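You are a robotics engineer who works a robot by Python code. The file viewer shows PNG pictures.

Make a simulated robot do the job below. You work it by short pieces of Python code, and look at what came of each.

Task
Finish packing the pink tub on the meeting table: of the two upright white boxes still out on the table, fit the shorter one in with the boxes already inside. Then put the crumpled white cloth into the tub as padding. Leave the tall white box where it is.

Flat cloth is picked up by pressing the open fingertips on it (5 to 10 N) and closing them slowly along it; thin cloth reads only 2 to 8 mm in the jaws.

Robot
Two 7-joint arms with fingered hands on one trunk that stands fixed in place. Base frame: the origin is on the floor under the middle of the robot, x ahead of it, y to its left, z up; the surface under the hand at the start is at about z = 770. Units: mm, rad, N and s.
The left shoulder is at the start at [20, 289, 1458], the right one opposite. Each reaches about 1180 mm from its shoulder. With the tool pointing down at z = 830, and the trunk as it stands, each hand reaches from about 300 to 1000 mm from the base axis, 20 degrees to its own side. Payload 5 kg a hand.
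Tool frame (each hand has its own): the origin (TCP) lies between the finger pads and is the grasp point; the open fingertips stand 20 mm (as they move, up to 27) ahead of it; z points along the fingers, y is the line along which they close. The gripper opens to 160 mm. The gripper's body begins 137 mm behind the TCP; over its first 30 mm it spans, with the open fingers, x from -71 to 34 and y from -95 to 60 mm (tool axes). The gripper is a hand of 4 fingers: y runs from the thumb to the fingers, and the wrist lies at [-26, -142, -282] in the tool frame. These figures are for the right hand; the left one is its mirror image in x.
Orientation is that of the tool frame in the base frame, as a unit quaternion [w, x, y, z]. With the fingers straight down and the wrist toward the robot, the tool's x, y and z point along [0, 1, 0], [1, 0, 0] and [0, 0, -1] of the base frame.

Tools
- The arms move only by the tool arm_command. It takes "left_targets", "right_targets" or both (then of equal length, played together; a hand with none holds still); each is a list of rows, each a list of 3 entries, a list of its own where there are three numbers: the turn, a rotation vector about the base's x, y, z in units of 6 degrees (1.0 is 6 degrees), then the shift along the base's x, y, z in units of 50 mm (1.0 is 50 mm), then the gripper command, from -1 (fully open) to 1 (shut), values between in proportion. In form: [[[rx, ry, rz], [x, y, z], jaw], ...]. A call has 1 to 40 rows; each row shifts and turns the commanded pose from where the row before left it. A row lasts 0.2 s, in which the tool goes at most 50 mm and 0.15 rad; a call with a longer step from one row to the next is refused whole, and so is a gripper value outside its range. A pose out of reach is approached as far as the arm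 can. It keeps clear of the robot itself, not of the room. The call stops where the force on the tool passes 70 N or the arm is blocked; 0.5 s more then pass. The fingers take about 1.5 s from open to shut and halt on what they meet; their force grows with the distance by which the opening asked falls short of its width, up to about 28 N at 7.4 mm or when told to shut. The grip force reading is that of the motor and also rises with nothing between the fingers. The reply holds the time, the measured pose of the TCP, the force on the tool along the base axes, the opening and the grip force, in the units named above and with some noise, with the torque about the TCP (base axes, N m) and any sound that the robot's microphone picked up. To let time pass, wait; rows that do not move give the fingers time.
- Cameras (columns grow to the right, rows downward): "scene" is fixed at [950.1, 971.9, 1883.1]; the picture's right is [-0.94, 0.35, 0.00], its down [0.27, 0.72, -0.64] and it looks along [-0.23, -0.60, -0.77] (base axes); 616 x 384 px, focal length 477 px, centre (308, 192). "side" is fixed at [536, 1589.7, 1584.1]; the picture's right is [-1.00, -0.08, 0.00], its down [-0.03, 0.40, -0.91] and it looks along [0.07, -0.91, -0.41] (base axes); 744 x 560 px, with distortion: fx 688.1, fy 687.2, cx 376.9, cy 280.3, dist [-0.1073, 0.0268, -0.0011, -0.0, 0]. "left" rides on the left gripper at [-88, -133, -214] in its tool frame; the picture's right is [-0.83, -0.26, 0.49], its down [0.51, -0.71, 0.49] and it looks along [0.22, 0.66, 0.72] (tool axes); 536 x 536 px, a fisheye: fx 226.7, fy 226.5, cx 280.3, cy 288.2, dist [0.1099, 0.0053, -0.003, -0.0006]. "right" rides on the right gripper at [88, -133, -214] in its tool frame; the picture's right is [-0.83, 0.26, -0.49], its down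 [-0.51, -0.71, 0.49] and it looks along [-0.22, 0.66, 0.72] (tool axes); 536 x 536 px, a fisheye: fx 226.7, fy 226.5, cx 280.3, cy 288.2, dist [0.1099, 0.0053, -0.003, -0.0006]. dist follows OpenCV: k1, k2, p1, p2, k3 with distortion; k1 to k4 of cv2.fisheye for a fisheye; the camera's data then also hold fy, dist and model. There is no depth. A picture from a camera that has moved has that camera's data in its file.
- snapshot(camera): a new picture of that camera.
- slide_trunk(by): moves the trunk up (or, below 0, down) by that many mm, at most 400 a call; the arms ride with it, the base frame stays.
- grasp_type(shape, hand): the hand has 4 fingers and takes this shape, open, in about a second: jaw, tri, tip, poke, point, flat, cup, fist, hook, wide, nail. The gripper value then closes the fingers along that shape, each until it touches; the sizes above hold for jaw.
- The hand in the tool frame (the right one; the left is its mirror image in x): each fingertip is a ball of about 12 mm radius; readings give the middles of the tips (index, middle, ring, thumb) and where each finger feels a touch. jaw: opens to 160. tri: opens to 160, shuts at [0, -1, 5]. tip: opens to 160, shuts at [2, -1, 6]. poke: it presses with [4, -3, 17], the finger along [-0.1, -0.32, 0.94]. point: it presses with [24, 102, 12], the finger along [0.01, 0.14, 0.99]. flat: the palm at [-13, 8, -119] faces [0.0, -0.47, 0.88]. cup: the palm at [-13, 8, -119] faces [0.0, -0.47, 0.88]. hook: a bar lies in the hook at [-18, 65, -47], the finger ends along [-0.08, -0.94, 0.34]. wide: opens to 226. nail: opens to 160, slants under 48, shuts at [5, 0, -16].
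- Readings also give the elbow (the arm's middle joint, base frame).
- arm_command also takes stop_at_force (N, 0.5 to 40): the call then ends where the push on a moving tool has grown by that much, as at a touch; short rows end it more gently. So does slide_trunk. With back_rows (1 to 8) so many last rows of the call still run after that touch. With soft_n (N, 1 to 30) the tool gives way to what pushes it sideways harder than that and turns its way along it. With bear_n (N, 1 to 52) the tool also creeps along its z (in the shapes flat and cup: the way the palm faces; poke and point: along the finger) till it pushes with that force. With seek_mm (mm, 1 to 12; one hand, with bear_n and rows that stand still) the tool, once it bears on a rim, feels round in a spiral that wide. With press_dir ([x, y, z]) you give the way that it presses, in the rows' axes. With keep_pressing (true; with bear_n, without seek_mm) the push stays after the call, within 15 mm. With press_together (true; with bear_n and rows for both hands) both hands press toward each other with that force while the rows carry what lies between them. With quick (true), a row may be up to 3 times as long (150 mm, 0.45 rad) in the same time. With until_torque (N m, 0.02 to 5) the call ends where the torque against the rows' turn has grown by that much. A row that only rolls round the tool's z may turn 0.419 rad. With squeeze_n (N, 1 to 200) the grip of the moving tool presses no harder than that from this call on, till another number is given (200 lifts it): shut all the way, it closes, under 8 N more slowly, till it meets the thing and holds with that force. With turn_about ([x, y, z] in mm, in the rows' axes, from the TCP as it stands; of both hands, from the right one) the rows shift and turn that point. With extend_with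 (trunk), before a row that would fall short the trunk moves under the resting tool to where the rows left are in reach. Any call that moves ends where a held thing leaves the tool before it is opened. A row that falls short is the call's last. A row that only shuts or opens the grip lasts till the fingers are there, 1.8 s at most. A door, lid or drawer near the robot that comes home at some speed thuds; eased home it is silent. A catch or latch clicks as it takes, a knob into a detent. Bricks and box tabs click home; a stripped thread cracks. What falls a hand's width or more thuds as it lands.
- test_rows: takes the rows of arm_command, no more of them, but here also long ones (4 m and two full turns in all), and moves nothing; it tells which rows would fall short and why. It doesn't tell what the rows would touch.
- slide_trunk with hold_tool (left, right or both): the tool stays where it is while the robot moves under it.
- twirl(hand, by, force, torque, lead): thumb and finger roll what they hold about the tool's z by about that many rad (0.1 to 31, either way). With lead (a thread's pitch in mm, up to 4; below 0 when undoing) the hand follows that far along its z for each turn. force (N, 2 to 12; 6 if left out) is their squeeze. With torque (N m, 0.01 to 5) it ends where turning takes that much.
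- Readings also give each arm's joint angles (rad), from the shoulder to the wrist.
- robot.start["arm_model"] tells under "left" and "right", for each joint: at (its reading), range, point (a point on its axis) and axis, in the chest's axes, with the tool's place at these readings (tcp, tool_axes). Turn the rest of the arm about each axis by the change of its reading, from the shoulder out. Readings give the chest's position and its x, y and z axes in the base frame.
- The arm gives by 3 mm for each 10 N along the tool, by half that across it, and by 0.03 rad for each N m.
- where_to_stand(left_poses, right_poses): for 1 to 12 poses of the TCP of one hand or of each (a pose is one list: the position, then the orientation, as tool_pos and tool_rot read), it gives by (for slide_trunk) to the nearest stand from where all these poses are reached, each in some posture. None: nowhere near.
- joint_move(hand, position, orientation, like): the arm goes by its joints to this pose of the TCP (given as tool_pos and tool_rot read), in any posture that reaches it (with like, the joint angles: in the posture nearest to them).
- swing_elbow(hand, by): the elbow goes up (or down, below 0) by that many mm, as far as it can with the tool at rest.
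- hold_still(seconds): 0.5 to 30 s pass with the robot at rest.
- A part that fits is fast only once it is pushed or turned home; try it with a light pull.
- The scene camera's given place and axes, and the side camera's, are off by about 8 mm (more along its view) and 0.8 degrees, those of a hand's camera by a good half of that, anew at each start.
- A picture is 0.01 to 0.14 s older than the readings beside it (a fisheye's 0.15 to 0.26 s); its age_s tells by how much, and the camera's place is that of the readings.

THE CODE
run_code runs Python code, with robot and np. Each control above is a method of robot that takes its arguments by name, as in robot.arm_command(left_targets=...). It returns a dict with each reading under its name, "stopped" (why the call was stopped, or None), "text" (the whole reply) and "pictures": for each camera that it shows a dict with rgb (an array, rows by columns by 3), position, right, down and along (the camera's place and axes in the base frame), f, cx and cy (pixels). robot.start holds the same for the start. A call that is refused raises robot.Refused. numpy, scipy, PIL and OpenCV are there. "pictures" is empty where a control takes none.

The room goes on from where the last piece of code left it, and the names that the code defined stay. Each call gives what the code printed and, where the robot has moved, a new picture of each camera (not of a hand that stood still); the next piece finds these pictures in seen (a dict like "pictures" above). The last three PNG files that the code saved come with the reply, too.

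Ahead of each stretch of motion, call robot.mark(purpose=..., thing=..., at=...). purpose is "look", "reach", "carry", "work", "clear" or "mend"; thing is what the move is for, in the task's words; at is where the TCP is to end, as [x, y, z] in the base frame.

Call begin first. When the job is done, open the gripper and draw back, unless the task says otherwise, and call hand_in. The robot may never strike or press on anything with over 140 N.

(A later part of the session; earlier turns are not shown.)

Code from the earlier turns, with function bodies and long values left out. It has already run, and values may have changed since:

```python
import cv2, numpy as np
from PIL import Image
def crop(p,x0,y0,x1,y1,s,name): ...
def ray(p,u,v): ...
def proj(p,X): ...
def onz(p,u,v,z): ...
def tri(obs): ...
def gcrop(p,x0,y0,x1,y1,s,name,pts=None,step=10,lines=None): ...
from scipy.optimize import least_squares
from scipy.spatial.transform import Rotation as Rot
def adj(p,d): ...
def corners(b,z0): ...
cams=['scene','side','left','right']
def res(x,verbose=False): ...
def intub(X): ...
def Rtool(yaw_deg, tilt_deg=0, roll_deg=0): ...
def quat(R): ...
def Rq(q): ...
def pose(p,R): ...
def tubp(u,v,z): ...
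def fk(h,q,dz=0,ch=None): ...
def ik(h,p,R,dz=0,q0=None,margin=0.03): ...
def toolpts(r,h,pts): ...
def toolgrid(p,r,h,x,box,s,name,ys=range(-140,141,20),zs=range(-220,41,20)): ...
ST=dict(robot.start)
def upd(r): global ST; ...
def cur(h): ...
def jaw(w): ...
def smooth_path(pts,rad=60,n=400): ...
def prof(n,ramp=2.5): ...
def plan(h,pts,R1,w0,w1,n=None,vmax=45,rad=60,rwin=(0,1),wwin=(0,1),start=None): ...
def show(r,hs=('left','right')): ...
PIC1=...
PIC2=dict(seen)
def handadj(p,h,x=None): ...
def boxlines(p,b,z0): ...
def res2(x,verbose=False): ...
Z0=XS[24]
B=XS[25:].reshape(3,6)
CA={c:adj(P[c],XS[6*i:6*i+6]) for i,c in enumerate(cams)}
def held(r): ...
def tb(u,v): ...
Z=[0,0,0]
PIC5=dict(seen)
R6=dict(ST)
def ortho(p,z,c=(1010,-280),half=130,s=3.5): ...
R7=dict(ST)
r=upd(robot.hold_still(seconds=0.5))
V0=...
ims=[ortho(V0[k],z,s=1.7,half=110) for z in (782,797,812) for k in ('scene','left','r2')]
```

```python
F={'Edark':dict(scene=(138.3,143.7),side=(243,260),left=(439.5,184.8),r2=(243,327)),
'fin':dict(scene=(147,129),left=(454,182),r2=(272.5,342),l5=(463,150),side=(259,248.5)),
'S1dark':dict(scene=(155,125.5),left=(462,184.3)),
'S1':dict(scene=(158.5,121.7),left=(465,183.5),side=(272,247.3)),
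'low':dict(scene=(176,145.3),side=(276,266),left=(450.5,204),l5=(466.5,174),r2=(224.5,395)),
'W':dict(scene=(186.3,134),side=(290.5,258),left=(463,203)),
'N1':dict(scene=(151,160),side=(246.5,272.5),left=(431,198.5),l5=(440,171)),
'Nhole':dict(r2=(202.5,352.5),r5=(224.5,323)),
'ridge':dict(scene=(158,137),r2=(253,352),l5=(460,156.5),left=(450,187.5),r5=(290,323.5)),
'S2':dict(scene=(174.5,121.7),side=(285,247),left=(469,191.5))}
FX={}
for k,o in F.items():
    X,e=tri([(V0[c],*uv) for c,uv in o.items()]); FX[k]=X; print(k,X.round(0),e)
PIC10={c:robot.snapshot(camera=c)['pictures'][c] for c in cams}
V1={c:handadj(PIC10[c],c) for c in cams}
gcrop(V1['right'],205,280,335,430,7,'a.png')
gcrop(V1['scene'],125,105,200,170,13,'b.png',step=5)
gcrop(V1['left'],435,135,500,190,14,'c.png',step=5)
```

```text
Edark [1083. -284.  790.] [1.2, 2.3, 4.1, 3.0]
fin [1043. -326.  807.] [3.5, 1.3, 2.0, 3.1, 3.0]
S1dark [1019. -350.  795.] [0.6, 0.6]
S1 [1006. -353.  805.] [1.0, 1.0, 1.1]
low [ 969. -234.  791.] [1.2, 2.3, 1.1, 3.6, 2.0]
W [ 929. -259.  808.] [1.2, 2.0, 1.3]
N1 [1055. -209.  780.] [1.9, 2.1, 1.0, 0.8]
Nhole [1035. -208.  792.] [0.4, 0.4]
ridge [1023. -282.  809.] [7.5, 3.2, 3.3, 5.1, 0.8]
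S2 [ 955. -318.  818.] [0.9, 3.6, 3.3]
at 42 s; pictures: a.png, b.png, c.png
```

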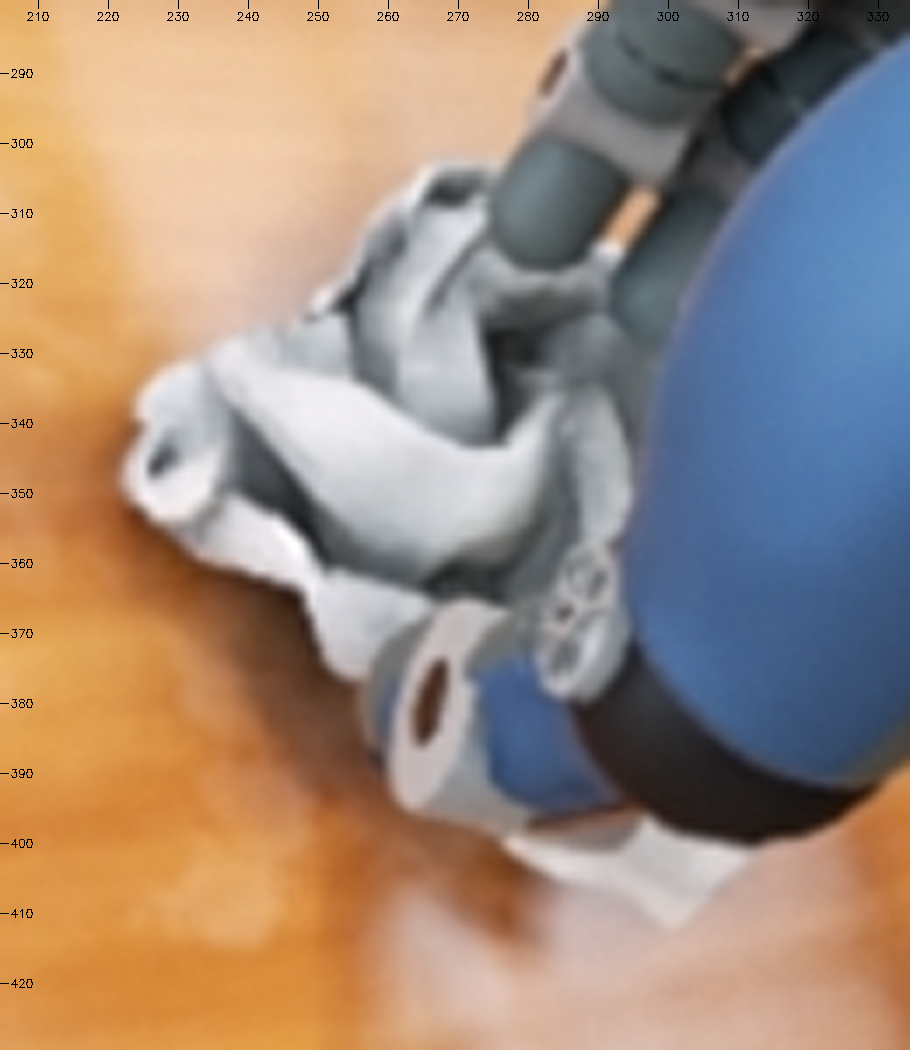

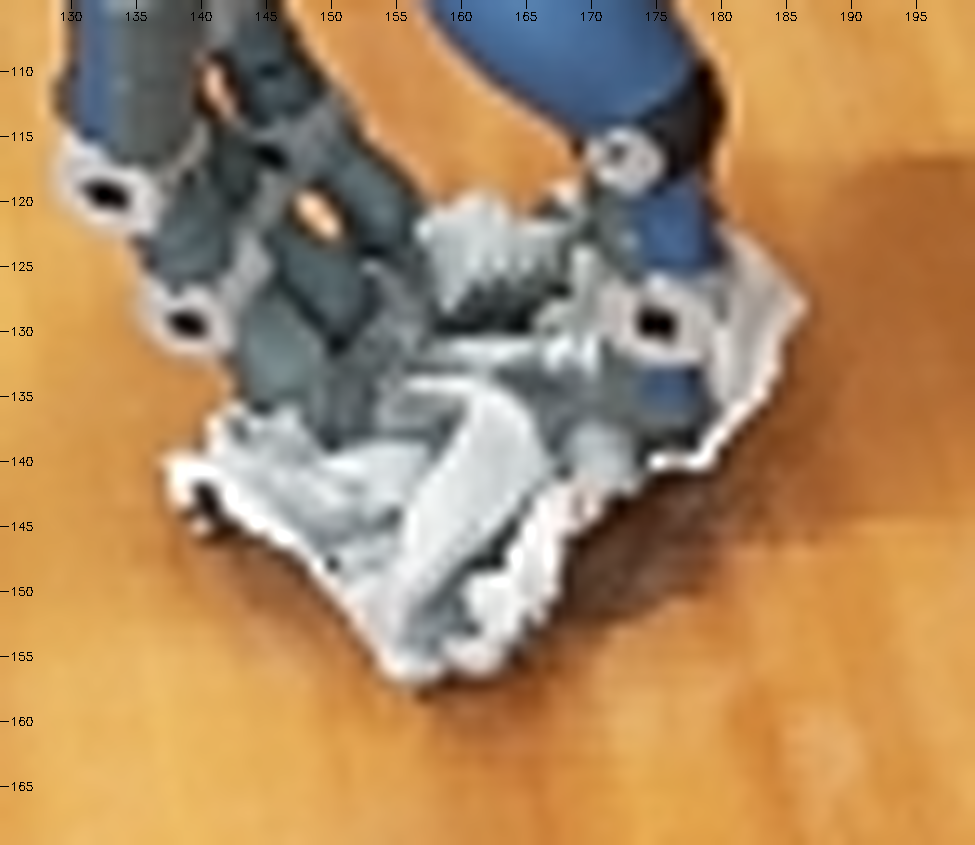

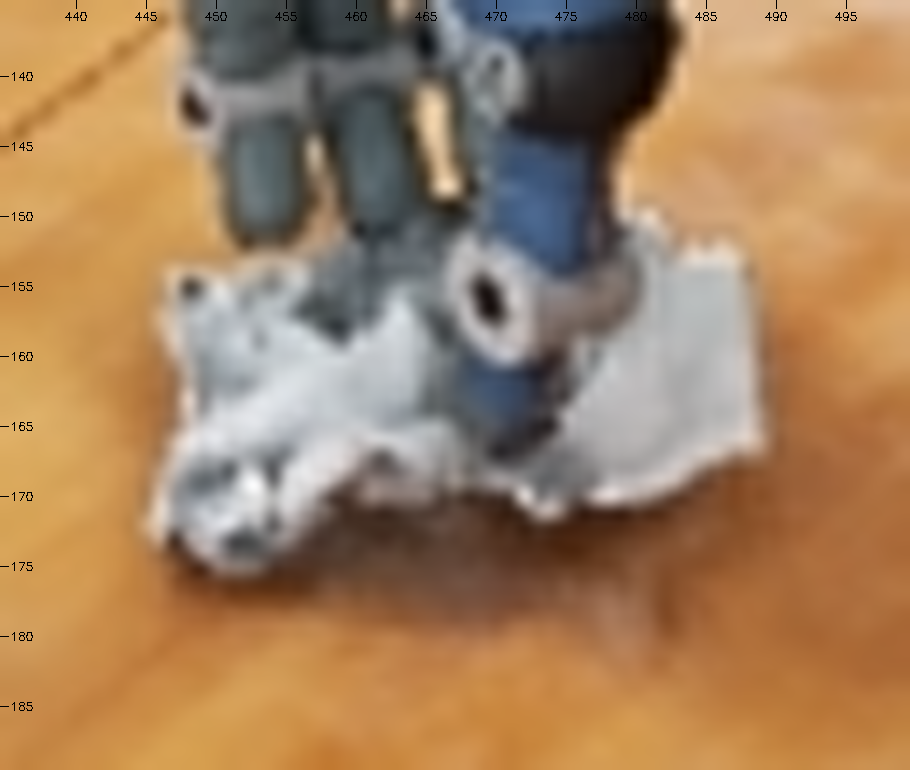

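```python
F1={'Edark':dict(scene=(140.5,142.7),right=(269,306.5),left=(448,155)),
'N1':dict(scene=(156.3,157),left=(445,172),right=(224,337)),
'low':dict(scene=(178.5,140.5),left=(474,171.5),side=(281.5,263)),
'W':dict(scene=(186.5,128),right=(301.5,412),left=(489,166.5),side=(294.7,254))}
FX1={}
for k,o in F1.items():
    X,e=tri([(V1[c],*uv) for c,uv in o.items()]); FX1[k]=X; print(k,X.round(0),e,FX[k].round(0))
def f(x):
    Rm=Rot.from_rotvec([x[3],x[4],x[2]]).as_matrix(); c=np.array([1005,-280,795.])
    return np.r_[np.concatenate([Rm@(FX[k]-c)+c+[x[0],x[1],x[5]]-FX1[k] for k in FX1]),x[3]*30,x[4]*30,x[5]*.3]
s=least_squares(f,np.zeros(6)); print(s.x,np.degrees(s.x[2:5]),s.fun.round(1))
Rm=Rot.from_rotvec([s.x[3],s.x[4],s.x[2]]).as_matrix(); c=np.array([1005,-280,795.]); T=lambda X:Rm@(np.array(X)-c)+c+[s.x[0],s.x[1],s.x[5]]
for k in FX: print(k,T(FX[k]).round(0))
for rr_ in (R6,R7):
    for t in rr_['right_touch']:
        if t is not None: X=toolpts(rr_,'right',[t])[0]; print('touch',X.round(0),T(X).round(0))
ims=[ortho(V1[k],795,s=2.4,half=110) for k in ('scene','right')]
Image.fromarray(np.hstack(ims)).save('a.png')
```

```text
Edark [1076. -286.  793.] [1.6, 2.0, 2.2] [1083. -284.  790.]
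N1 [1038. -217.  777.] [0.8, 2.5, 3.2] [1055. -209.  780.]
low [ 957. -255.  792.] [1.2, 1.9, 2.0] [ 969. -234.  791.]
W [ 922. -287.  808.] [0.5, 1.3, 2.9, 2.5] [ 929. -259.  808.]
[ -5.127 -14.837   0.165  -0.04   -0.002   1.73 ] [ 9.428 -2.276 -0.113] [ 1.6 -0.  -0.8 -0.1  0.   1.2 -0.6 -0.5 -1.2 -1.   0.5  0.7 -1.2 -0.1  0.5]
Edark [1077. -286.  792.]
fin [1044. -334.  810.]
S1dark [1026. -361.  800.]
S1 [1013. -366.  810.]
low [ 956. -255.  791.]
W [ 921. -286.  809.]
N1 [1038. -217.  778.]
Nhole [1018. -219.  791.]
ridge [1018. -293.  811.]
S2 [ 957. -339.  821.]
touch [1085. -303.  791.] [1082. -304.  793.]
touch [1070. -324.  791.] [1071. -328.  795.]
touch [ 951. -246.  807.] [ 941. -270.  807.]
touch [1082. -304.  786.] [1080. -306.  789.]
touch [1067. -322.  787.] [1068. -326.  791.]
touch [ 950. -244.  802.] [ 940. -268.  803.]
at 42 s; pictures: a.png
```

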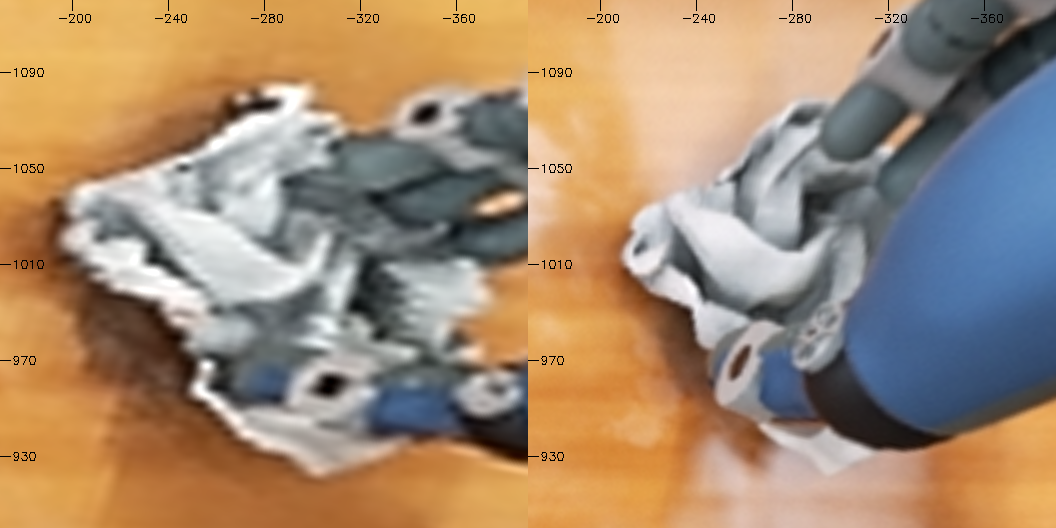

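```python
p,R=cur('right'); RR3=Rtool(-49,1,10)
g2=np.array([1004.,-297.,795.])
top=np.array([g2[0],g2[1],842.])
rows1=[[Z,[0,0,.14],jaw(100)]]+plan('right',[top],RR3,120,160,n=5,start=(p+[0,0,7],R),wwin=(0,.4))
rows2=plan('right',[[g2[0],g2[1],808]],RR3,160,160,n=3,start=(top,RR3))
rows3=[[Z,[0,0,-.08],-1.0]]*4
t=robot.test_rows(right_targets=rows1+rows2+rows3); print(t['text'])
if 'every row is in reach' in t['text']:
    robot.mark(purpose='mend',thing='crumpled white cloth',at=g2.tolist())
    r=upd(robot.arm_command(right_targets=rows1+rows2)); show(r,['right'])
```

```text
every row is in reach
right fingertips at the last pose, as now bent (base frame): [[1039.0, -319.0, 788.0], [1017.0, -337.0, 782.0], [993.0, -355.0, 784.0], [971.0, -255.0, 785.0]]
stopped None t 45.1
right {'tool_pos': [1005.0, -295.8, 807.3], 'tool_rot': [-0.021, 0.933, 0.349, 0.085], 'wrist_force': [0.1, 0.2, -0.2], 'moment': [0.01, 0.03, 0.03], 'grip_width': 149.6, 'grasp_force': 0.1, 'shape': 'jaw', 'fingertips': [[10.6, 92.0, 6.2], [-19.1, 92.2, 5.3], [-48.9, 92.9, 0.3], [0.3, -93.8, 3.1]], 'joint angles': [1.641, 0.113, 0.597, 0.648, 1.688, 0.805, -1.484], 'elbow': [470.2, -321.2, 1245.6]}
{"right joints allow a turn about the tool's z of": [0.0, -0.698], 'trunk travel left (down, up)': [-243.0, 447.0], 'chest position': [11.5, 1.7, 1239.0], 'chest axes': [[1.0, 0.0, -0.0093], [0.0, 1.0, -0.0021], [0.0093, 0.0021, 1.0]]}
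at 45 s; pictures: scene, right, side
```

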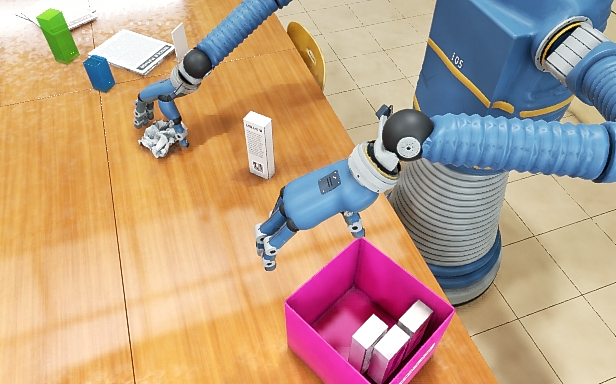

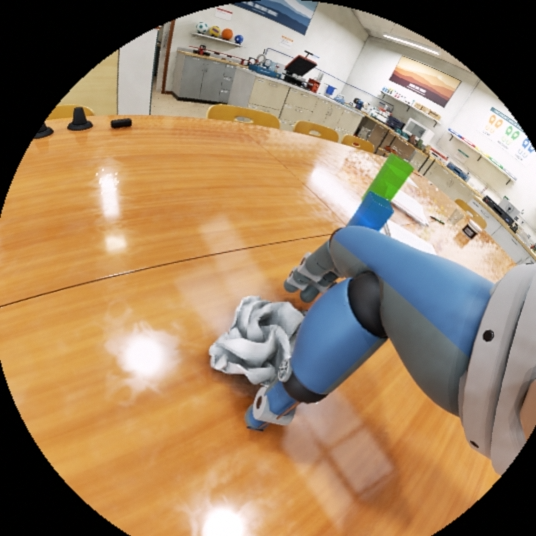

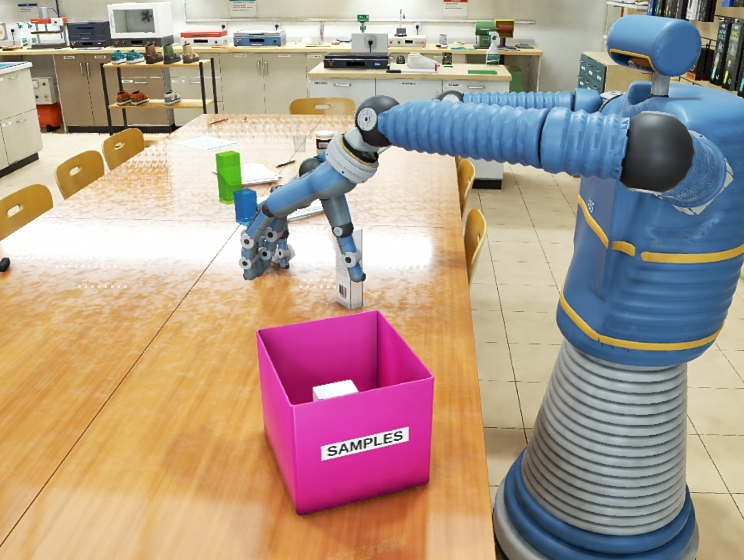

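```python
PIC11=dict(seen); V2={c:handadj(PIC11[c],c) for c in ('scene','right')}
def orthomark(p,z,pts,c=(1005,-295),half=120,s=2.4):
    im=ortho(p,z,c=c,half=half,s=s)
    for X in pts:
        cv2.circle(im,(int((c[1]-X[1]+half)*s),int((c[0]-X[0]+half)*s)),int(12*s),(0,255,0),1)
    return im
tips=toolpts(ST,'right',[[10.6,75,6],[-19,75,6],[-48,75,0],[0,-76,5]])
print(toolpts(ST,'right',ST['right_fingertips']))
Image.fromarray(np.hstack([orthomark(V2[k],797,tips) for k in V2])).save('a.png')
gcrop(PIC11['right'],195,260,335,440,6,'b.png')
```

```text
[[1074.002 -357.83   804.885]
 [1051.968 -377.306  800.629]
 [1029.596 -397.629  800.403]
 [ 944.246 -224.434  802.41 ]]
at 45 s; pictures: a.png, b.png
```

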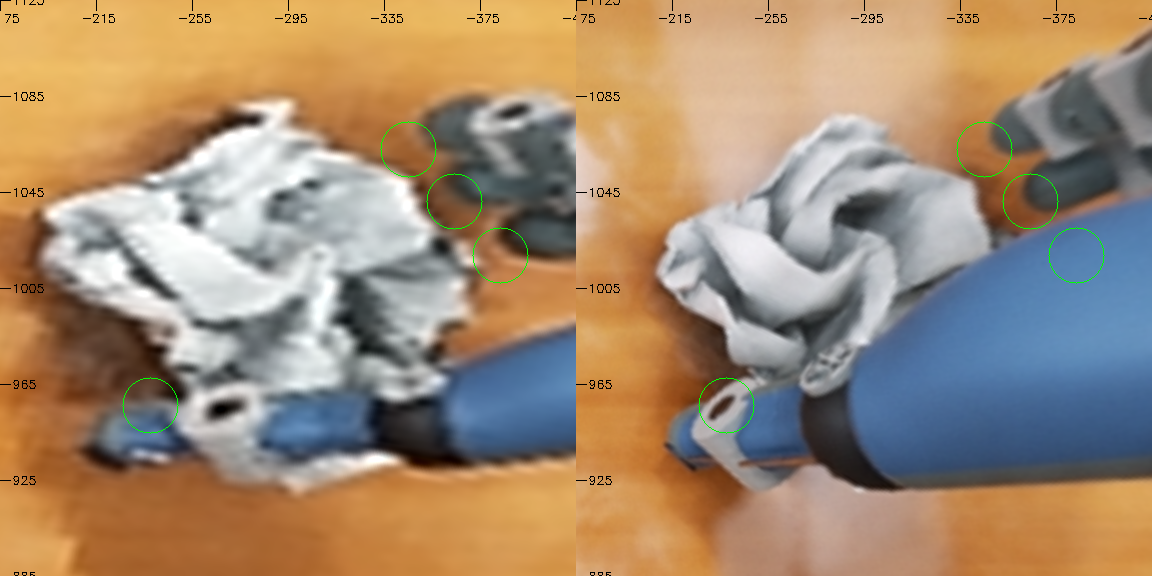

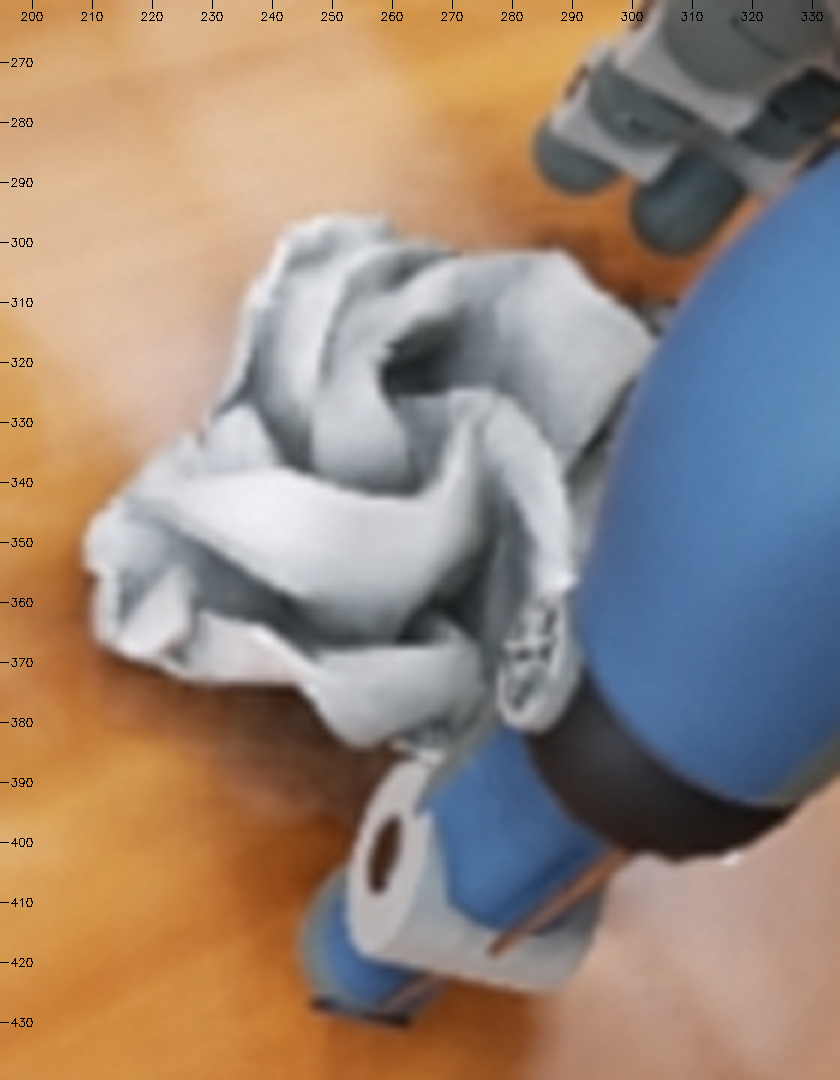

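```python
robot.mark(purpose='mend',thing='crumpled white cloth',at=g2.tolist())
r=upd(robot.arm_command(right_targets=[[Z,[0,0,-.09],jaw(152)],[Z,[0,0,-.09],jaw(148)],[Z,[0,0,-.08],jaw(145)]],stop_at_force=3)); show(r,['right'])
r=upd(robot.arm_command(right_targets=[[Z,Z,1.0],[Z,Z,1.0]],squeeze_n=10)); show(r,['right'])
print(toolpts(r,'right',r['right_fingertips']))
print([None if t is None else toolpts(r,'right',[t])[0].round(1) for t in r.get('right_touch',[])])
R12=dict(ST)
```

```text
stopped None t 46.5
right {'tool_pos': [1004.7, -294.9, 794.3], 'tool_rot': [-0.021, 0.933, 0.349, 0.085], 'wrist_force': [0.4, -0.3, 0.6], 'moment': [-0.03, -0.01, 0.02], 'grip_width': 147.6, 'grasp_force': 0.2, 'shape': 'jaw', 'fingertips': [[10.0, 85.0, 6.7], [-18.9, 85.3, 5.7], [-48.9, 85.7, 0.1], [0.3, -86.4, 4.9]], 'joint angles': [1.614, 0.105, 0.599, 0.621, 1.686, 0.799, -1.487], 'elbow': [468.4, -314.7, 1233.8]}
{"right joints allow a turn about the tool's z of": [0.0, -0.698], 'trunk travel left (down, up)': [-243.0, 447.0], 'chest position': [11.4, 1.7, 1239.0], 'chest axes': [[1.0, 0.0, -0.0092], [0.0, 1.0, -0.0021], [0.0092, 0.0021, 1.0]]}
stopped None t 48.5
right {'tool_pos': [1004.8, -295.2, 794.3], 'tool_rot': [-0.021, 0.933, 0.349, 0.085], 'wrist_force': [-0.3, -0.7, 0.6], 'mean force': [0.05, 0.33, 0.03], 'moment': [0.0, 0.02, 0.01], 'grip_width': 122.9, 'grasp_force': 10.4, 'shape': 'jaw', 'fingertips': [[11.4, 74.2, 6.5], [-19.0, 72.0, 6.7], [-48.1, 71.5, -0.4], [0.8, -71.3, 6.0]], 'touch': [[12.4, 64.0, 4.0], [-19.4, 60.5, 5.0], None, [0.1, -59.9, -4.5]], 'joint angles': [1.614, 0.105, 0.599, 0.621, 1.686, 0.799, -1.487], 'elbow': [467.6, -315.7, 1230.6]}
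{"right joints allow a turn about the tool's z of": [0.0, -0.698], 'trunk travel left (down, up)': [-243.0, 447.0], 'chest position': [11.5, 1.7, 1239.0], 'chest axes': [[1.0, 0.0, -0.0093], [0.0, 1.0, -0.0021], [0.0093, 0.0021, 1.0]]}
[[1062.782 -343.234  791.37 ]
 [1038.816 -361.242  785.861]
 [1015.876 -380.412  787.8  ]
 [ 959.568 -240.223  787.094]]
[array([1056.5, -335.1,  793.8]), array([1030.7, -353. ,  787.2]), None, array([ 965. , -250.3,  797.5])]
at 48 s; pictures: scene, right, side
```

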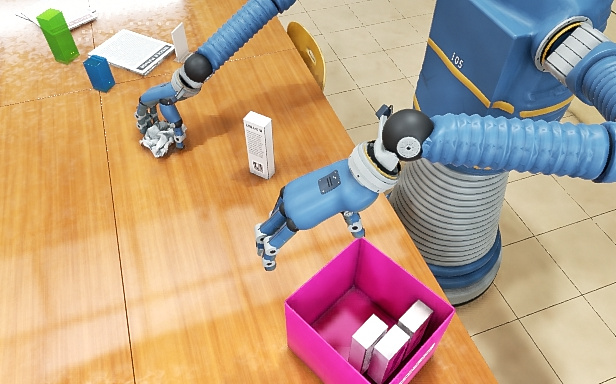

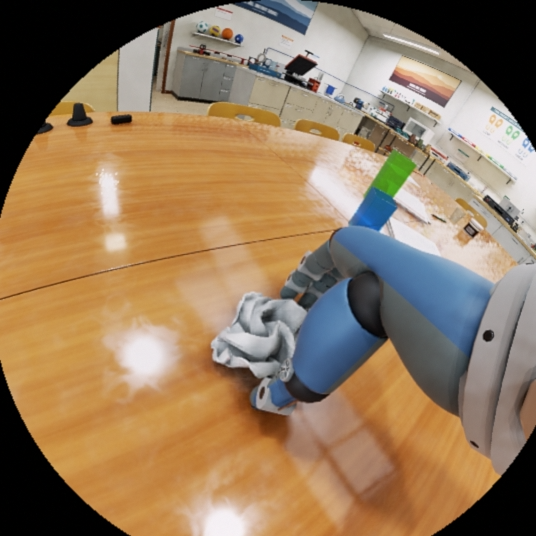

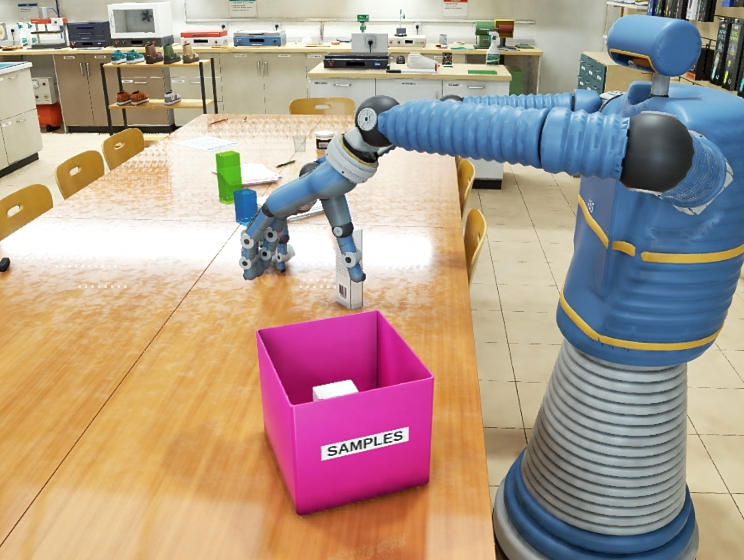

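```python
PIC12=dict(seen)
robot.mark(purpose='carry',thing='crumpled white cloth',at=[760.,200.,1000.])
r=upd(robot.arm_command(right_targets=[[Z,[0,0,.1],1.0],[Z,[0,0,.25],1.0],[Z,[-.05,.02,.4],1.0],[Z,[-.1,.08,.35],1.0]])); show(r,['right'])
```

```text
stopped None t 50.9
right {'tool_pos': [998.8, -290.7, 850.8], 'tool_rot': [-0.021, 0.933, 0.349, 0.085], 'wrist_force': [0.0, 0.2, -0.5], 'moment': [0.01, 0.02, 0.0], 'grip_width': 96.2, 'grasp_force': 10.2, 'shape': 'jaw', 'fingertips': [[10.9, 61.9, 6.6], [-18.9, 59.9, 7.3], [-48.1, 58.1, 0.2], [0.4, -60.1, 4.8]], 'touch': [[11.2, 51.5, 5.6], [-19.3, 49.4, 6.2], None, [0.1, -48.2, 1.9]], 'joint angles': [1.737, 0.138, 0.6, 0.764, 1.67, 0.838, -1.445], 'elbow': [465.3, -330.5, 1283.5]}
{"right joints allow a turn about the tool's z of": [0.175, -0.698], 'trunk travel left (down, up)': [-243.0, 447.0], 'chest position': [11.4, 1.6, 1239.0], 'chest axes': [[1.0, 0.0, -0.0093], [0.0, 1.0, -0.0021], [0.0093, 0.0021, 1.0]]}
at 51 s; pictures: scene, right, side
```

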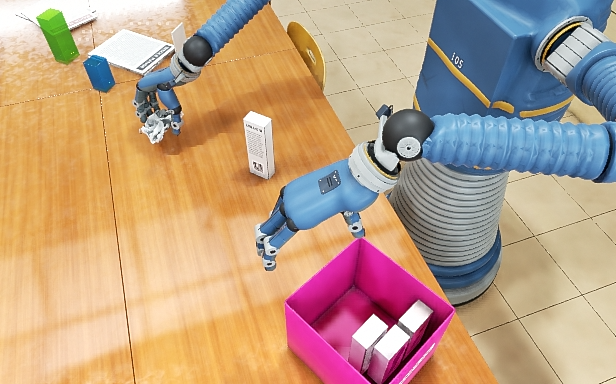

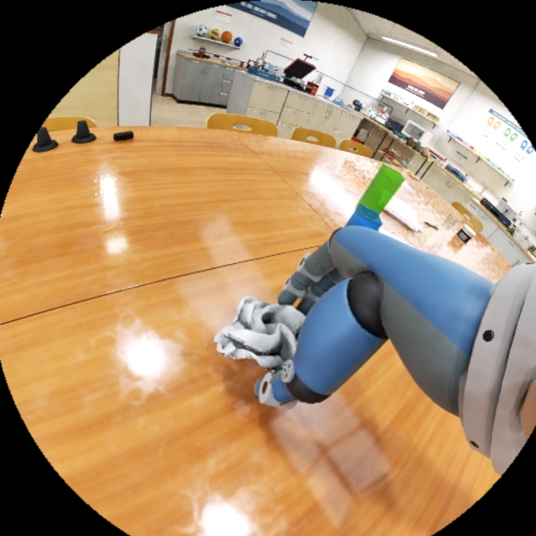

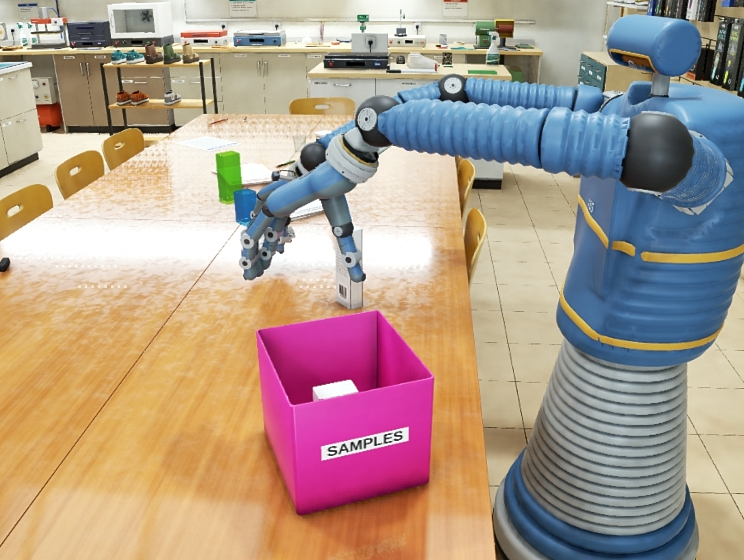

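```python
PIC13=dict(seen); R13=dict(ST)
def crop2(ps,box,s):
    return np.hstack([cv2.resize(p['rgb'][box[1]:box[3],box[0]:box[2]],None,fx=s,fy=s,interpolation=cv2.INTER_CUBIC) for p in ps])
now={c:robot.snapshot(camera=c)['pictures'][c] for c in ('right','scene','left')}
Image.fromarray(crop2([PIC12['right'],PIC13['right'],now['right']],(200,265,330,425),4)).save('a.png')
Image.fromarray(crop2([PIC12['scene'],now['scene']],(120,85,200,170),8)).save('b.png')
gcrop(now['left'],430,115,510,190,11,'c.png',step=5)
```

```text
at 51 s; pictures: a.png, b.png, c.png
```

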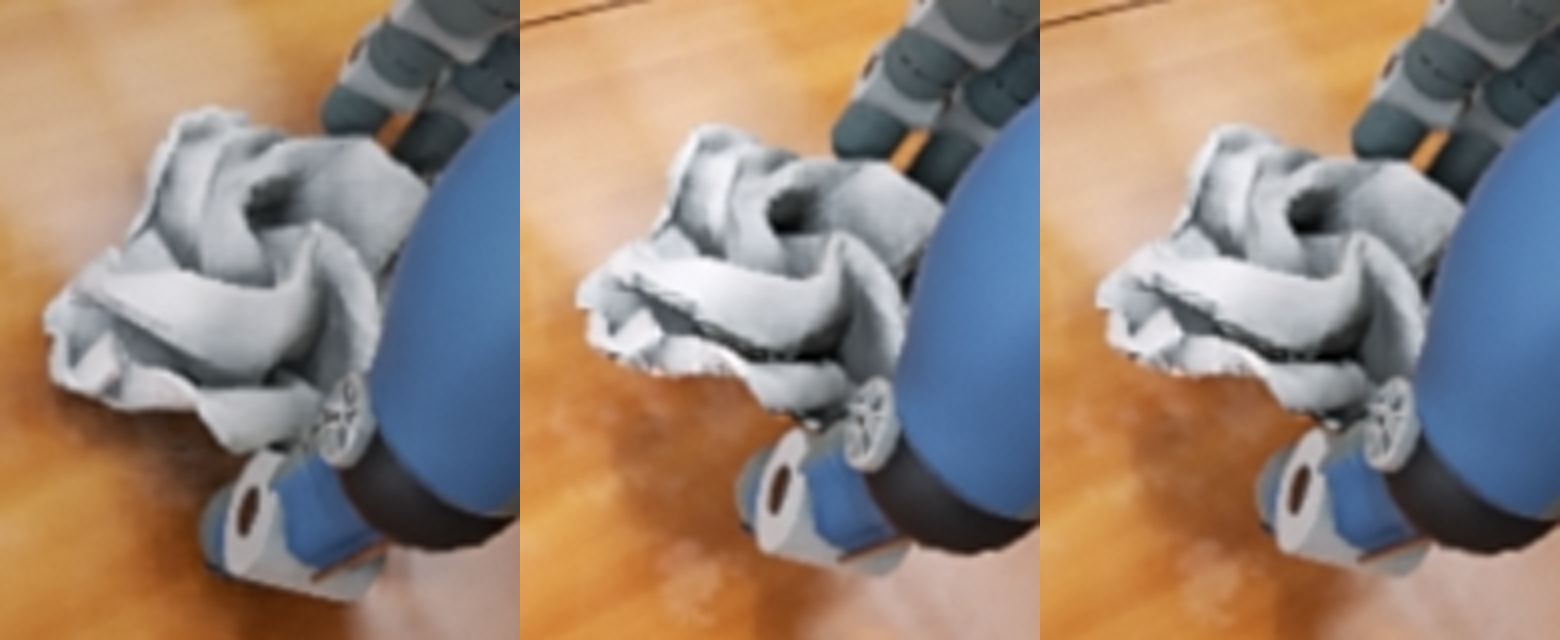

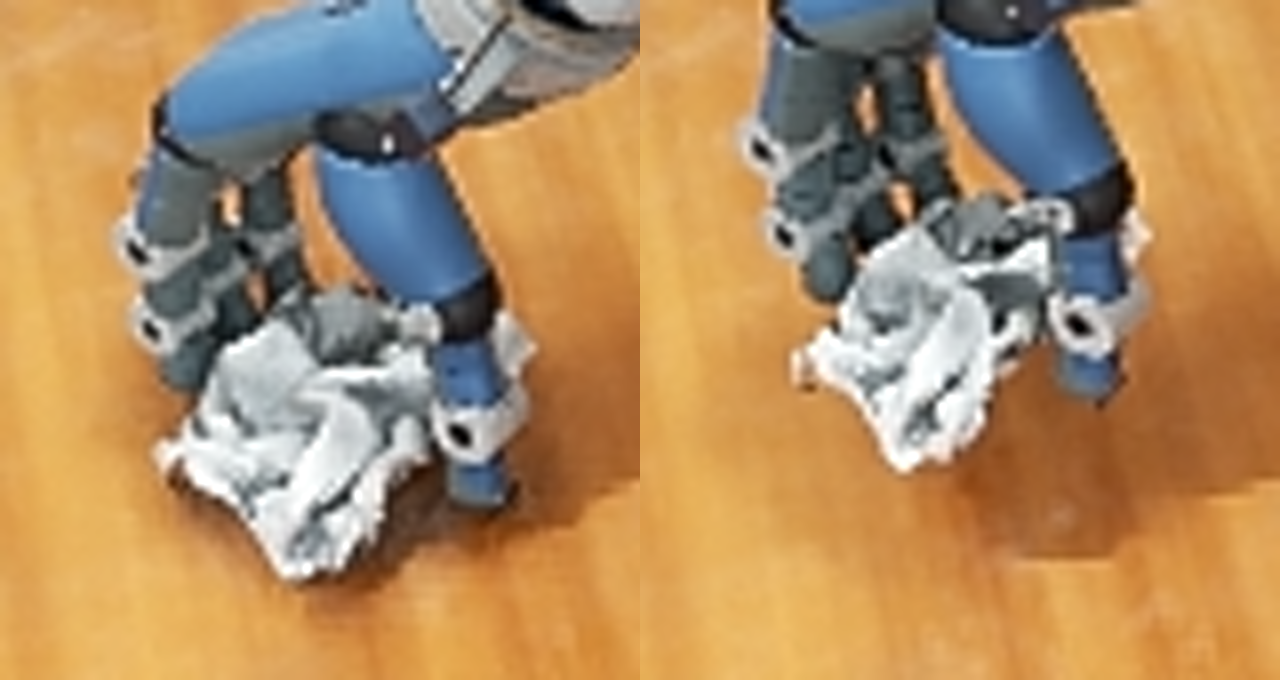

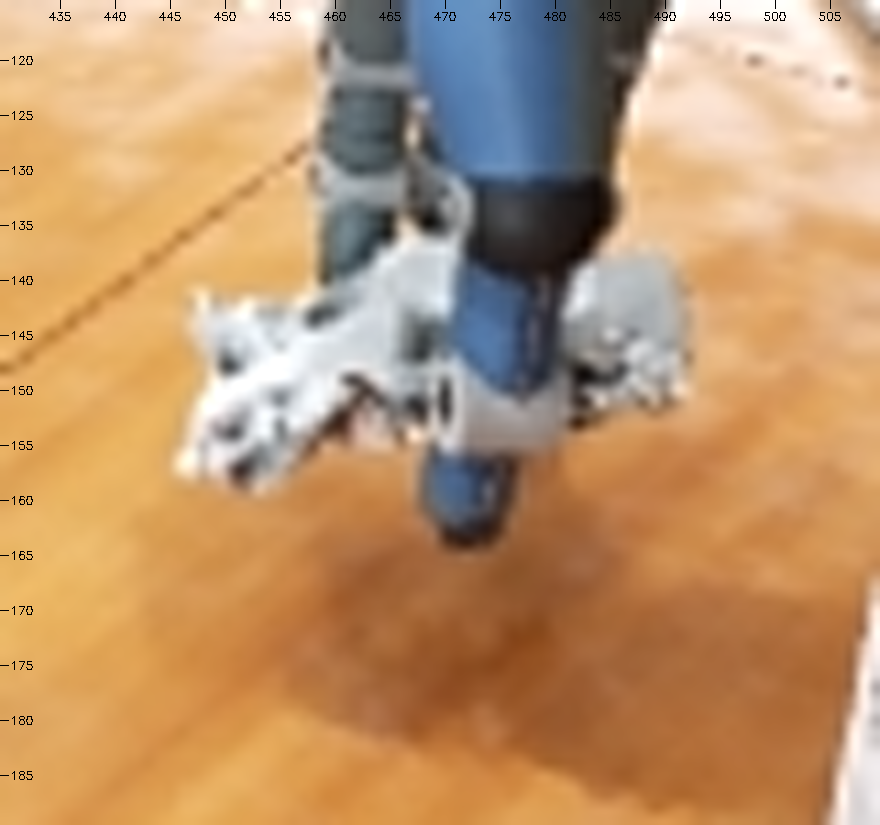

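```python
Rg=Rq(R12['right_tool_rot']); pg=np.array(R12['right_tool_pos'])
hd=np.radians(41); n_w=np.array([np.cos(hd),np.sin(hd),0]); t_w=np.array([0,0,1.]); w_w=np.cross(n_w,t_w)
LF=Rg.T@np.stack([n_w,w_w,t_w],1)   # lump axes (n,w,t) in right tool frame
print(LF.round(2))
for k in FX: 
    d=T(FX[k])-pg; print(k,np.array([d@n_w,d@w_w,d@t_w]).round(0))
def left_for(pR,RRr,nn=6,ww=17,tt=-2,skew=0):
    A=RRr@LF; n,w,t=A.T
    Rl=np.stack([np.cross(-t,-n),-t,-n],1)
    Rl=Rl@Rot.from_euler('x',skew,degrees=True).as_matrix()
    return pR+nn*n+ww*w+tt*t,Rl
def hdtilt(R): return np.degrees(np.arctan2(R[1,1],R[0,1])).round(0),np.degrees(np.arcsin(R[2,1])).round(0),np.degrees(np.arcsin(R[2,0])).round(0)
for pH,hR,roll in (([800,220,1000],-45,80),([800,180,1020],-50,85),([820,200,1000],-35,80),([780,200,1000],-60,85)):
    pH=np.array(pH,float); RH=Rtool(hR,0,roll); pl_,Rl_=left_for(pH,RH)
    rr=plan('right',[[960,-100,1010],pH],RH,0,0,rad=120,rwin=(.3,1))
    lr=plan('left',[pl_-110*Rl_[:,2],pl_],Rl_,160,95,rad=40,rwin=(0,.6))
    print(pH,hR,roll,hdtilt(Rl_)); print(' R',robot.test_rows(right_targets=rr)['text'].split('\n')[0])
    print(' L',robot.test_rows(left_targets=lr)['text'].split('\n')[0])
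    RT3=Rtool(-65,4); a=tubp(-48,-30,1100); b=tubp(-48,-30,850)
    lr2=plan('left',[pl_+[0,0,110],a,b],RT3,30,30,start=(pl_,Rl_),rwin=(.1,.65),vmax=49)
    def merge(rows,k): 
        return [[np.sum([r_[0] for r_ in rows[i:i+k]],0).tolist(),np.sum([r_[1] for r_ in rows[i:i+k]],0).tolist(),rows[i][2]] for i in range(0,len(rows),k)]
    print(' L2',robot.test_rows(left_targets=merge(lr,2)+merge(lr2,2))['text'].split('\n')[0])
```

```text
[[ 0.98 -0.    0.17]
 [-0.    1.    0.02]
 [ 0.17  0.02 -0.98]]
Edark [60. 41. -3.]
fin [ 5. 55. 16.]
S1dark [-28.  63.   6.]
S1 [-40.  58.  15.]
low [-10. -62.  -3.]
W [-57. -61.  15.]
N1 [ 76. -37. -16.]
Nhole [ 59. -49.  -3.]
ridge [11.  7. 16.]
S2 [-65.   2.  27.]
[ 800.  220. 1000.] -45 80 (np.float64(46.0), np.float64(-20.0), np.float64(0.0))
 R every row is in reach
 L every row is in reach
 L2 left hand would fall short: row 15, 16, 17, 18, 19, 20, 21, 22, 23 (row 15: joint 7 at its end (1 is at the shoulder); short by 24.0 mm and 0.122 rad; another posture of the arm reaches the last pose; with extend_with the robot looks for a place from which the rows are in reach)
[ 800.  180. 1020.] -50 85 (np.float64(41.0), np.float64(-15.0), np.float64(0.0))
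 R every row is in reach
 L every row is in reach
 L2 left hand would fall short: row 14, 15, 16, 17, 18, 19, 20, 21 (row 14: joint 7 at its end (1 is at the shoulder); short by 41.0 mm and 0.209 rad; another posture of the arm reaches the last pose; with extend_with the robot looks for a place from which the rows are in reach)
[ 820.  200. 1000.] -35 80 (np.float64(56.0), np.float64(-20.0), np.float64(0.0))
 R every row is in reach
 L every row is in reach
 L2 left hand would fall short: row 17, 18, 19, 20, 21, 22, 23, 24, 25 (row 17: joint 7 at its end (1 is at the shoulder); short by 31.0 mm and 0.175 rad; another posture of the arm reaches the last pose; with extend_with the robot looks for a place from which the rows are in reach)
[ 780.  200. 1000.] -60 85 (np.float64(31.0), np.float64(-15.0), np.float64(0.0))
 R every row is in reach
 L every row is in reach
 L2 left hand would fall short: row 12, 13, 14, 15, 16, 17, 18, 19 (row 12: joint 7 at its end (1 is at the shoulder); short by 18.0 mm and 0.087 rad; another posture of the arm reaches the last pose; with extend_with the robot looks for a place from which the rows are in reach)
at 51 s; pictures: scene, side
```

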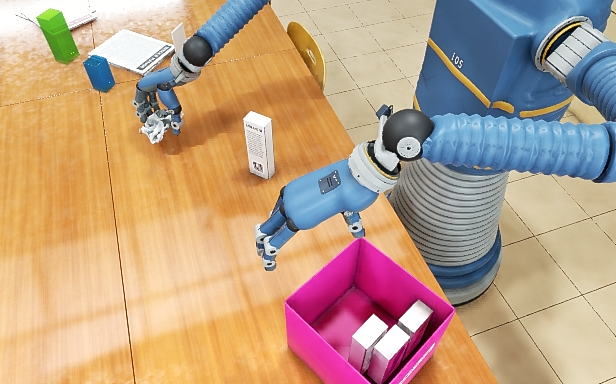

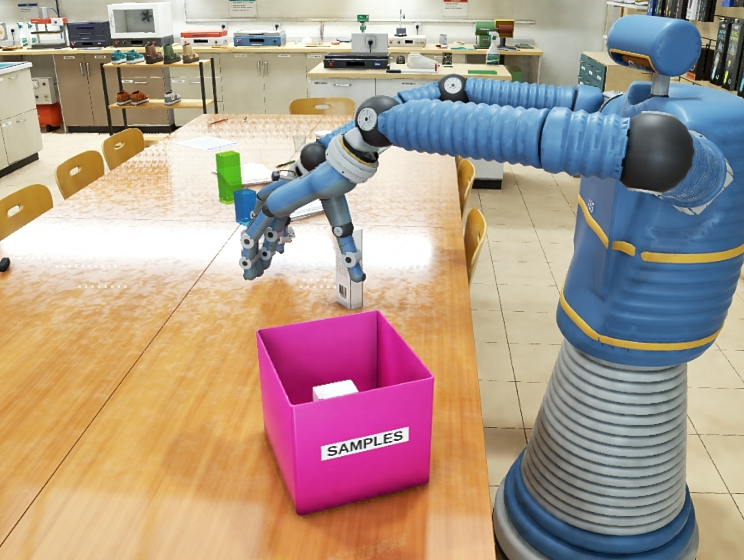

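```python
SPH=[((0,0,0),75),((-55,85,-55),20),((-60,52,-122),22),((-58,-60,-165),26),((-26,-105,-215),55),((-26,-142,-282),48),((5,-62,-85),20),((88,-133,-214),28)]
def dbox(X,b,z0=None):
    u=np.array([np.cos(b[2]),np.sin(b[2])]); d=X[:2]-b[:2]; q=np.array([abs(d@u)-b[3]/2,abs(d@[-u[1],u[0]])-b[4]/2,X[2]-(Z0+b[5])])
    return np.linalg.norm(np.maximum(q,0))+min(q.max(),0)
def sweep(h,rows,start=None,q0=None):
    p,R=cur(h) if start is None else start; q=np.array(ST[h+'_joint angles']) if q0 is None else q0; out=[]; poses=[]
    for rw in rows:
        R=Rot.from_rotvec(np.array(rw[0])*np.radians(6)).as_matrix()@R; p=p+50*np.array(rw[1])
        q,e=ik(h,p,R,-217,q); pts=fk(h,q,-217)[2]
        S=[(p+R@(np.array(c)*([1,1,1] if h=='right' else [-1,1,1])),r_) for c,r_ in SPH]+[(pts[5]+(pts[3]-pts[5])*t,48) for t in (.2,.4,.6,.8,1)]
        out.append([round(min(dbox(X,B[j])-r_ for X,r_ in S)) for j in (1,2)]); poses.append((p.copy(),R.copy()))
    return out,q,poses
pH=np.array([800,185,1020.]); RH=Rtool(-50,0,85); pl_,Rl_=left_for(pH,RH)
rr=plan('right',[[965,-170,1025],[900,60,1030],pH],RH,0,0,rad=120,rwin=(.25,1),vmax=40); n=len(rr)
lr=plan('left',[pl_-135*Rl_[:,2]],Rl_,160,95,n=n,rwin=(0,.85))
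print(n,sweep('right',rr)[:2]); print(sweep('left',lr)[:2]); print(pl_,hdtilt(Rl_))
print(robot.test_rows(left_targets=lr,right_targets=rr)['text'])
RT3=Rtool(25,-8); a=tubp(-42,-68,1110); b=tubp(-42,-68,845)
lr1=plan('left',[pl_],Rl_,95,95,start=(pl_-135*Rl_[:,2],Rl_))
lr2=plan('left',[pl_+[0,0,110],a,b],RT3,30,30,start=(pl_,Rl_),rwin=(.1,.6),vmax=49)
print(robot.test_rows(left_targets=merge(lr,2)+merge(lr1,2)+merge(lr2,2))['text'])
```

```text
18 ([[166, 627], [162, 617], [160, 601], [164, 587], [170, 572], [153, 561], [131, 545], [112, 525], [97, 500], [88, 466], [80, 428], [62, 390], [40, 352], [27, 314], [25, 277], [32, 240], [46, 218], [52, 210]], array([ 1.78 , -0.183,  0.789,  1.572,  0.289,  1.467,  0.743]))
([[392, 26], [383, 32], [369, 43], [355, 55], [341, 69], [328, 83], [315, 98], [302, 114], [290, 129], [278, 145], [267, 162], [256, 178], [246, 195], [237, 211], [228, 228], [220, 245], [216, 255], [214, 259]], array([ 2.098,  0.242,  1.01 ,  0.95 ,  1.85 ,  1.459, -1.844]))
[ 813.82   174.473 1025.215] (np.float64(41.0), np.float64(-15.0), np.float64(0.0))
every row is in reach
left fingertips at the last pose, as now bent (base frame): [[914.0, 246.0, 1126.0], [895.0, 268.0, 1125.0], [877.0, 292.0, 1130.0], [772.0, 136.0, 1176.0]]
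right fingertips at the last pose, as now bent (base frame): [[844.0, 142.0, 1029.0], [841.0, 142.0, 999.0], [832.0, 138.0, 971.0], [763.0, 234.0, 1018.0]]
every row is in reach
left fingertips at the last pose, as now bent (base frame): [[755.0, 528.0, 826.0], [742.0, 556.0, 825.0], [731.0, 583.0, 830.0], [583.0, 461.0, 854.0]]
at 51 s; pictures: scene, side
```

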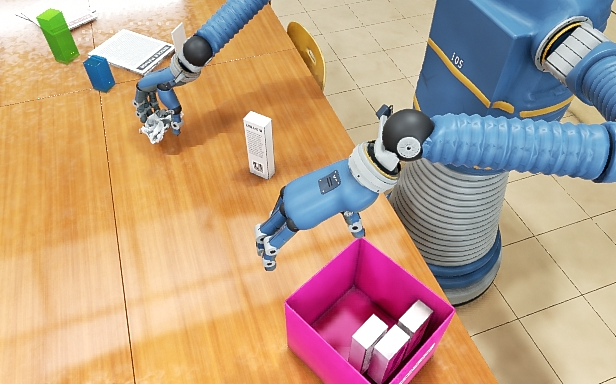

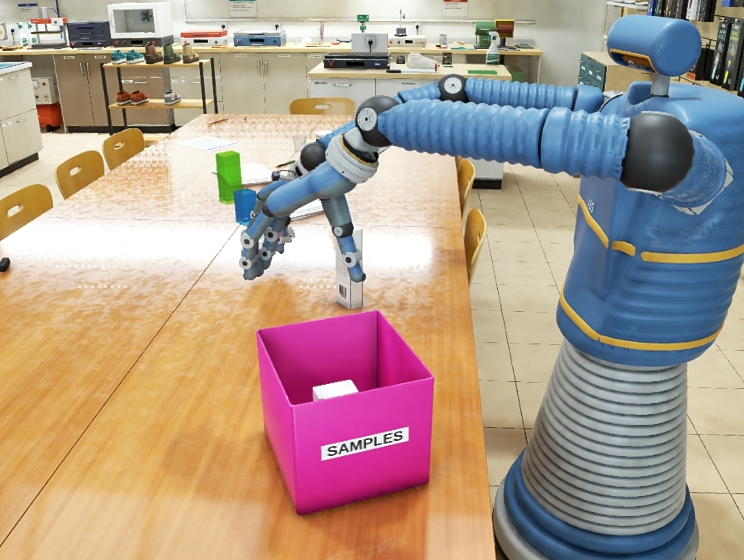

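```python
pH=np.array([790,215,1070.]); RH=Rtool(-48,0,85); pl_,Rl_=left_for(pH,RH)
rr=plan('right',[[965,-170,1065],[900,70,1085],pH],RH,0,0,rad=130,rwin=(.28,1),vmax=40); n=len(rr)
lr=plan('left',[pl_-135*Rl_[:,2]],Rl_,160,95,n=n,rwin=(0,.85))
a_=sweep('right',rr); b_=sweep('left',lr); print(n,a_[:2]); print(b_[:2]); print(pl_,hdtilt(Rl_))
def handgap(PR,PL):
    SL=[((0,-60,5),14),((0,-62,-30),17),((-11,60,5),14),((19,60,5),14),((48,60,0),14)]+[((-c[0],c[1],c[2]),r_) for c,r_ in SPH[1:]]
    return round(min(np.linalg.norm(PR[0]+PR[1]@np.array(c)-PL[0]-PL[1]@np.array(d))-r1-r2 for c,r1 in SPH for d,r2 in SL))
print([handgap(x,y) for x,y in zip(a_[2],b_[2])])
print(robot.test_rows(left_targets=lr,right_targets=rr)['text'])
```

```text
19 ([[167, 627], [165, 619], [166, 606], [175, 596], [183, 587], [164, 576], [147, 568], [131, 555], [118, 526], [109, 489], [106, 451], [109, 413], [104, 374], [85, 335], [74, 296], [64, 258], [67, 220], [79, 197], [84, 190]], array([ 1.882, -0.212,  0.82 ,  1.601,  0.358,  1.427,  0.729]))
([[392, 27], [386, 33], [375, 45], [364, 58], [354, 71], [344, 85], [335, 99], [325, 113], [317, 128], [309, 142], [301, 157], [294, 172], [287, 187], [281, 202], [275, 218], [271, 233], [266, 248], [264, 257], [264, 260]], array([ 2.157,  0.272,  1.009,  0.932,  1.87 ,  1.521, -1.874]))
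[ 804.179  204.961 1075.215] (np.float64(43.0), np.float64(-15.0), np.float64(0.0))
[550, 532, 503, 471, 422, 373, 329, 277, 225, 180, 144, 125, 129, 127, 86, 60, 52, 57, 60]
every row is in reach
left fingertips at the last pose, as now bent (base frame): [[902.0, 278.0, 1176.0], [881.0, 300.0, 1176.0], [862.0, 324.0, 1180.0], [764.0, 164.0, 1226.0]]
right fingertips at the last pose, as now bent (base frame): [[836.0, 174.0, 1079.0], [833.0, 174.0, 1049.0], [824.0, 169.0, 1021.0], [752.0, 263.0, 1068.0]]
at 51 s; pictures: scene, side
```

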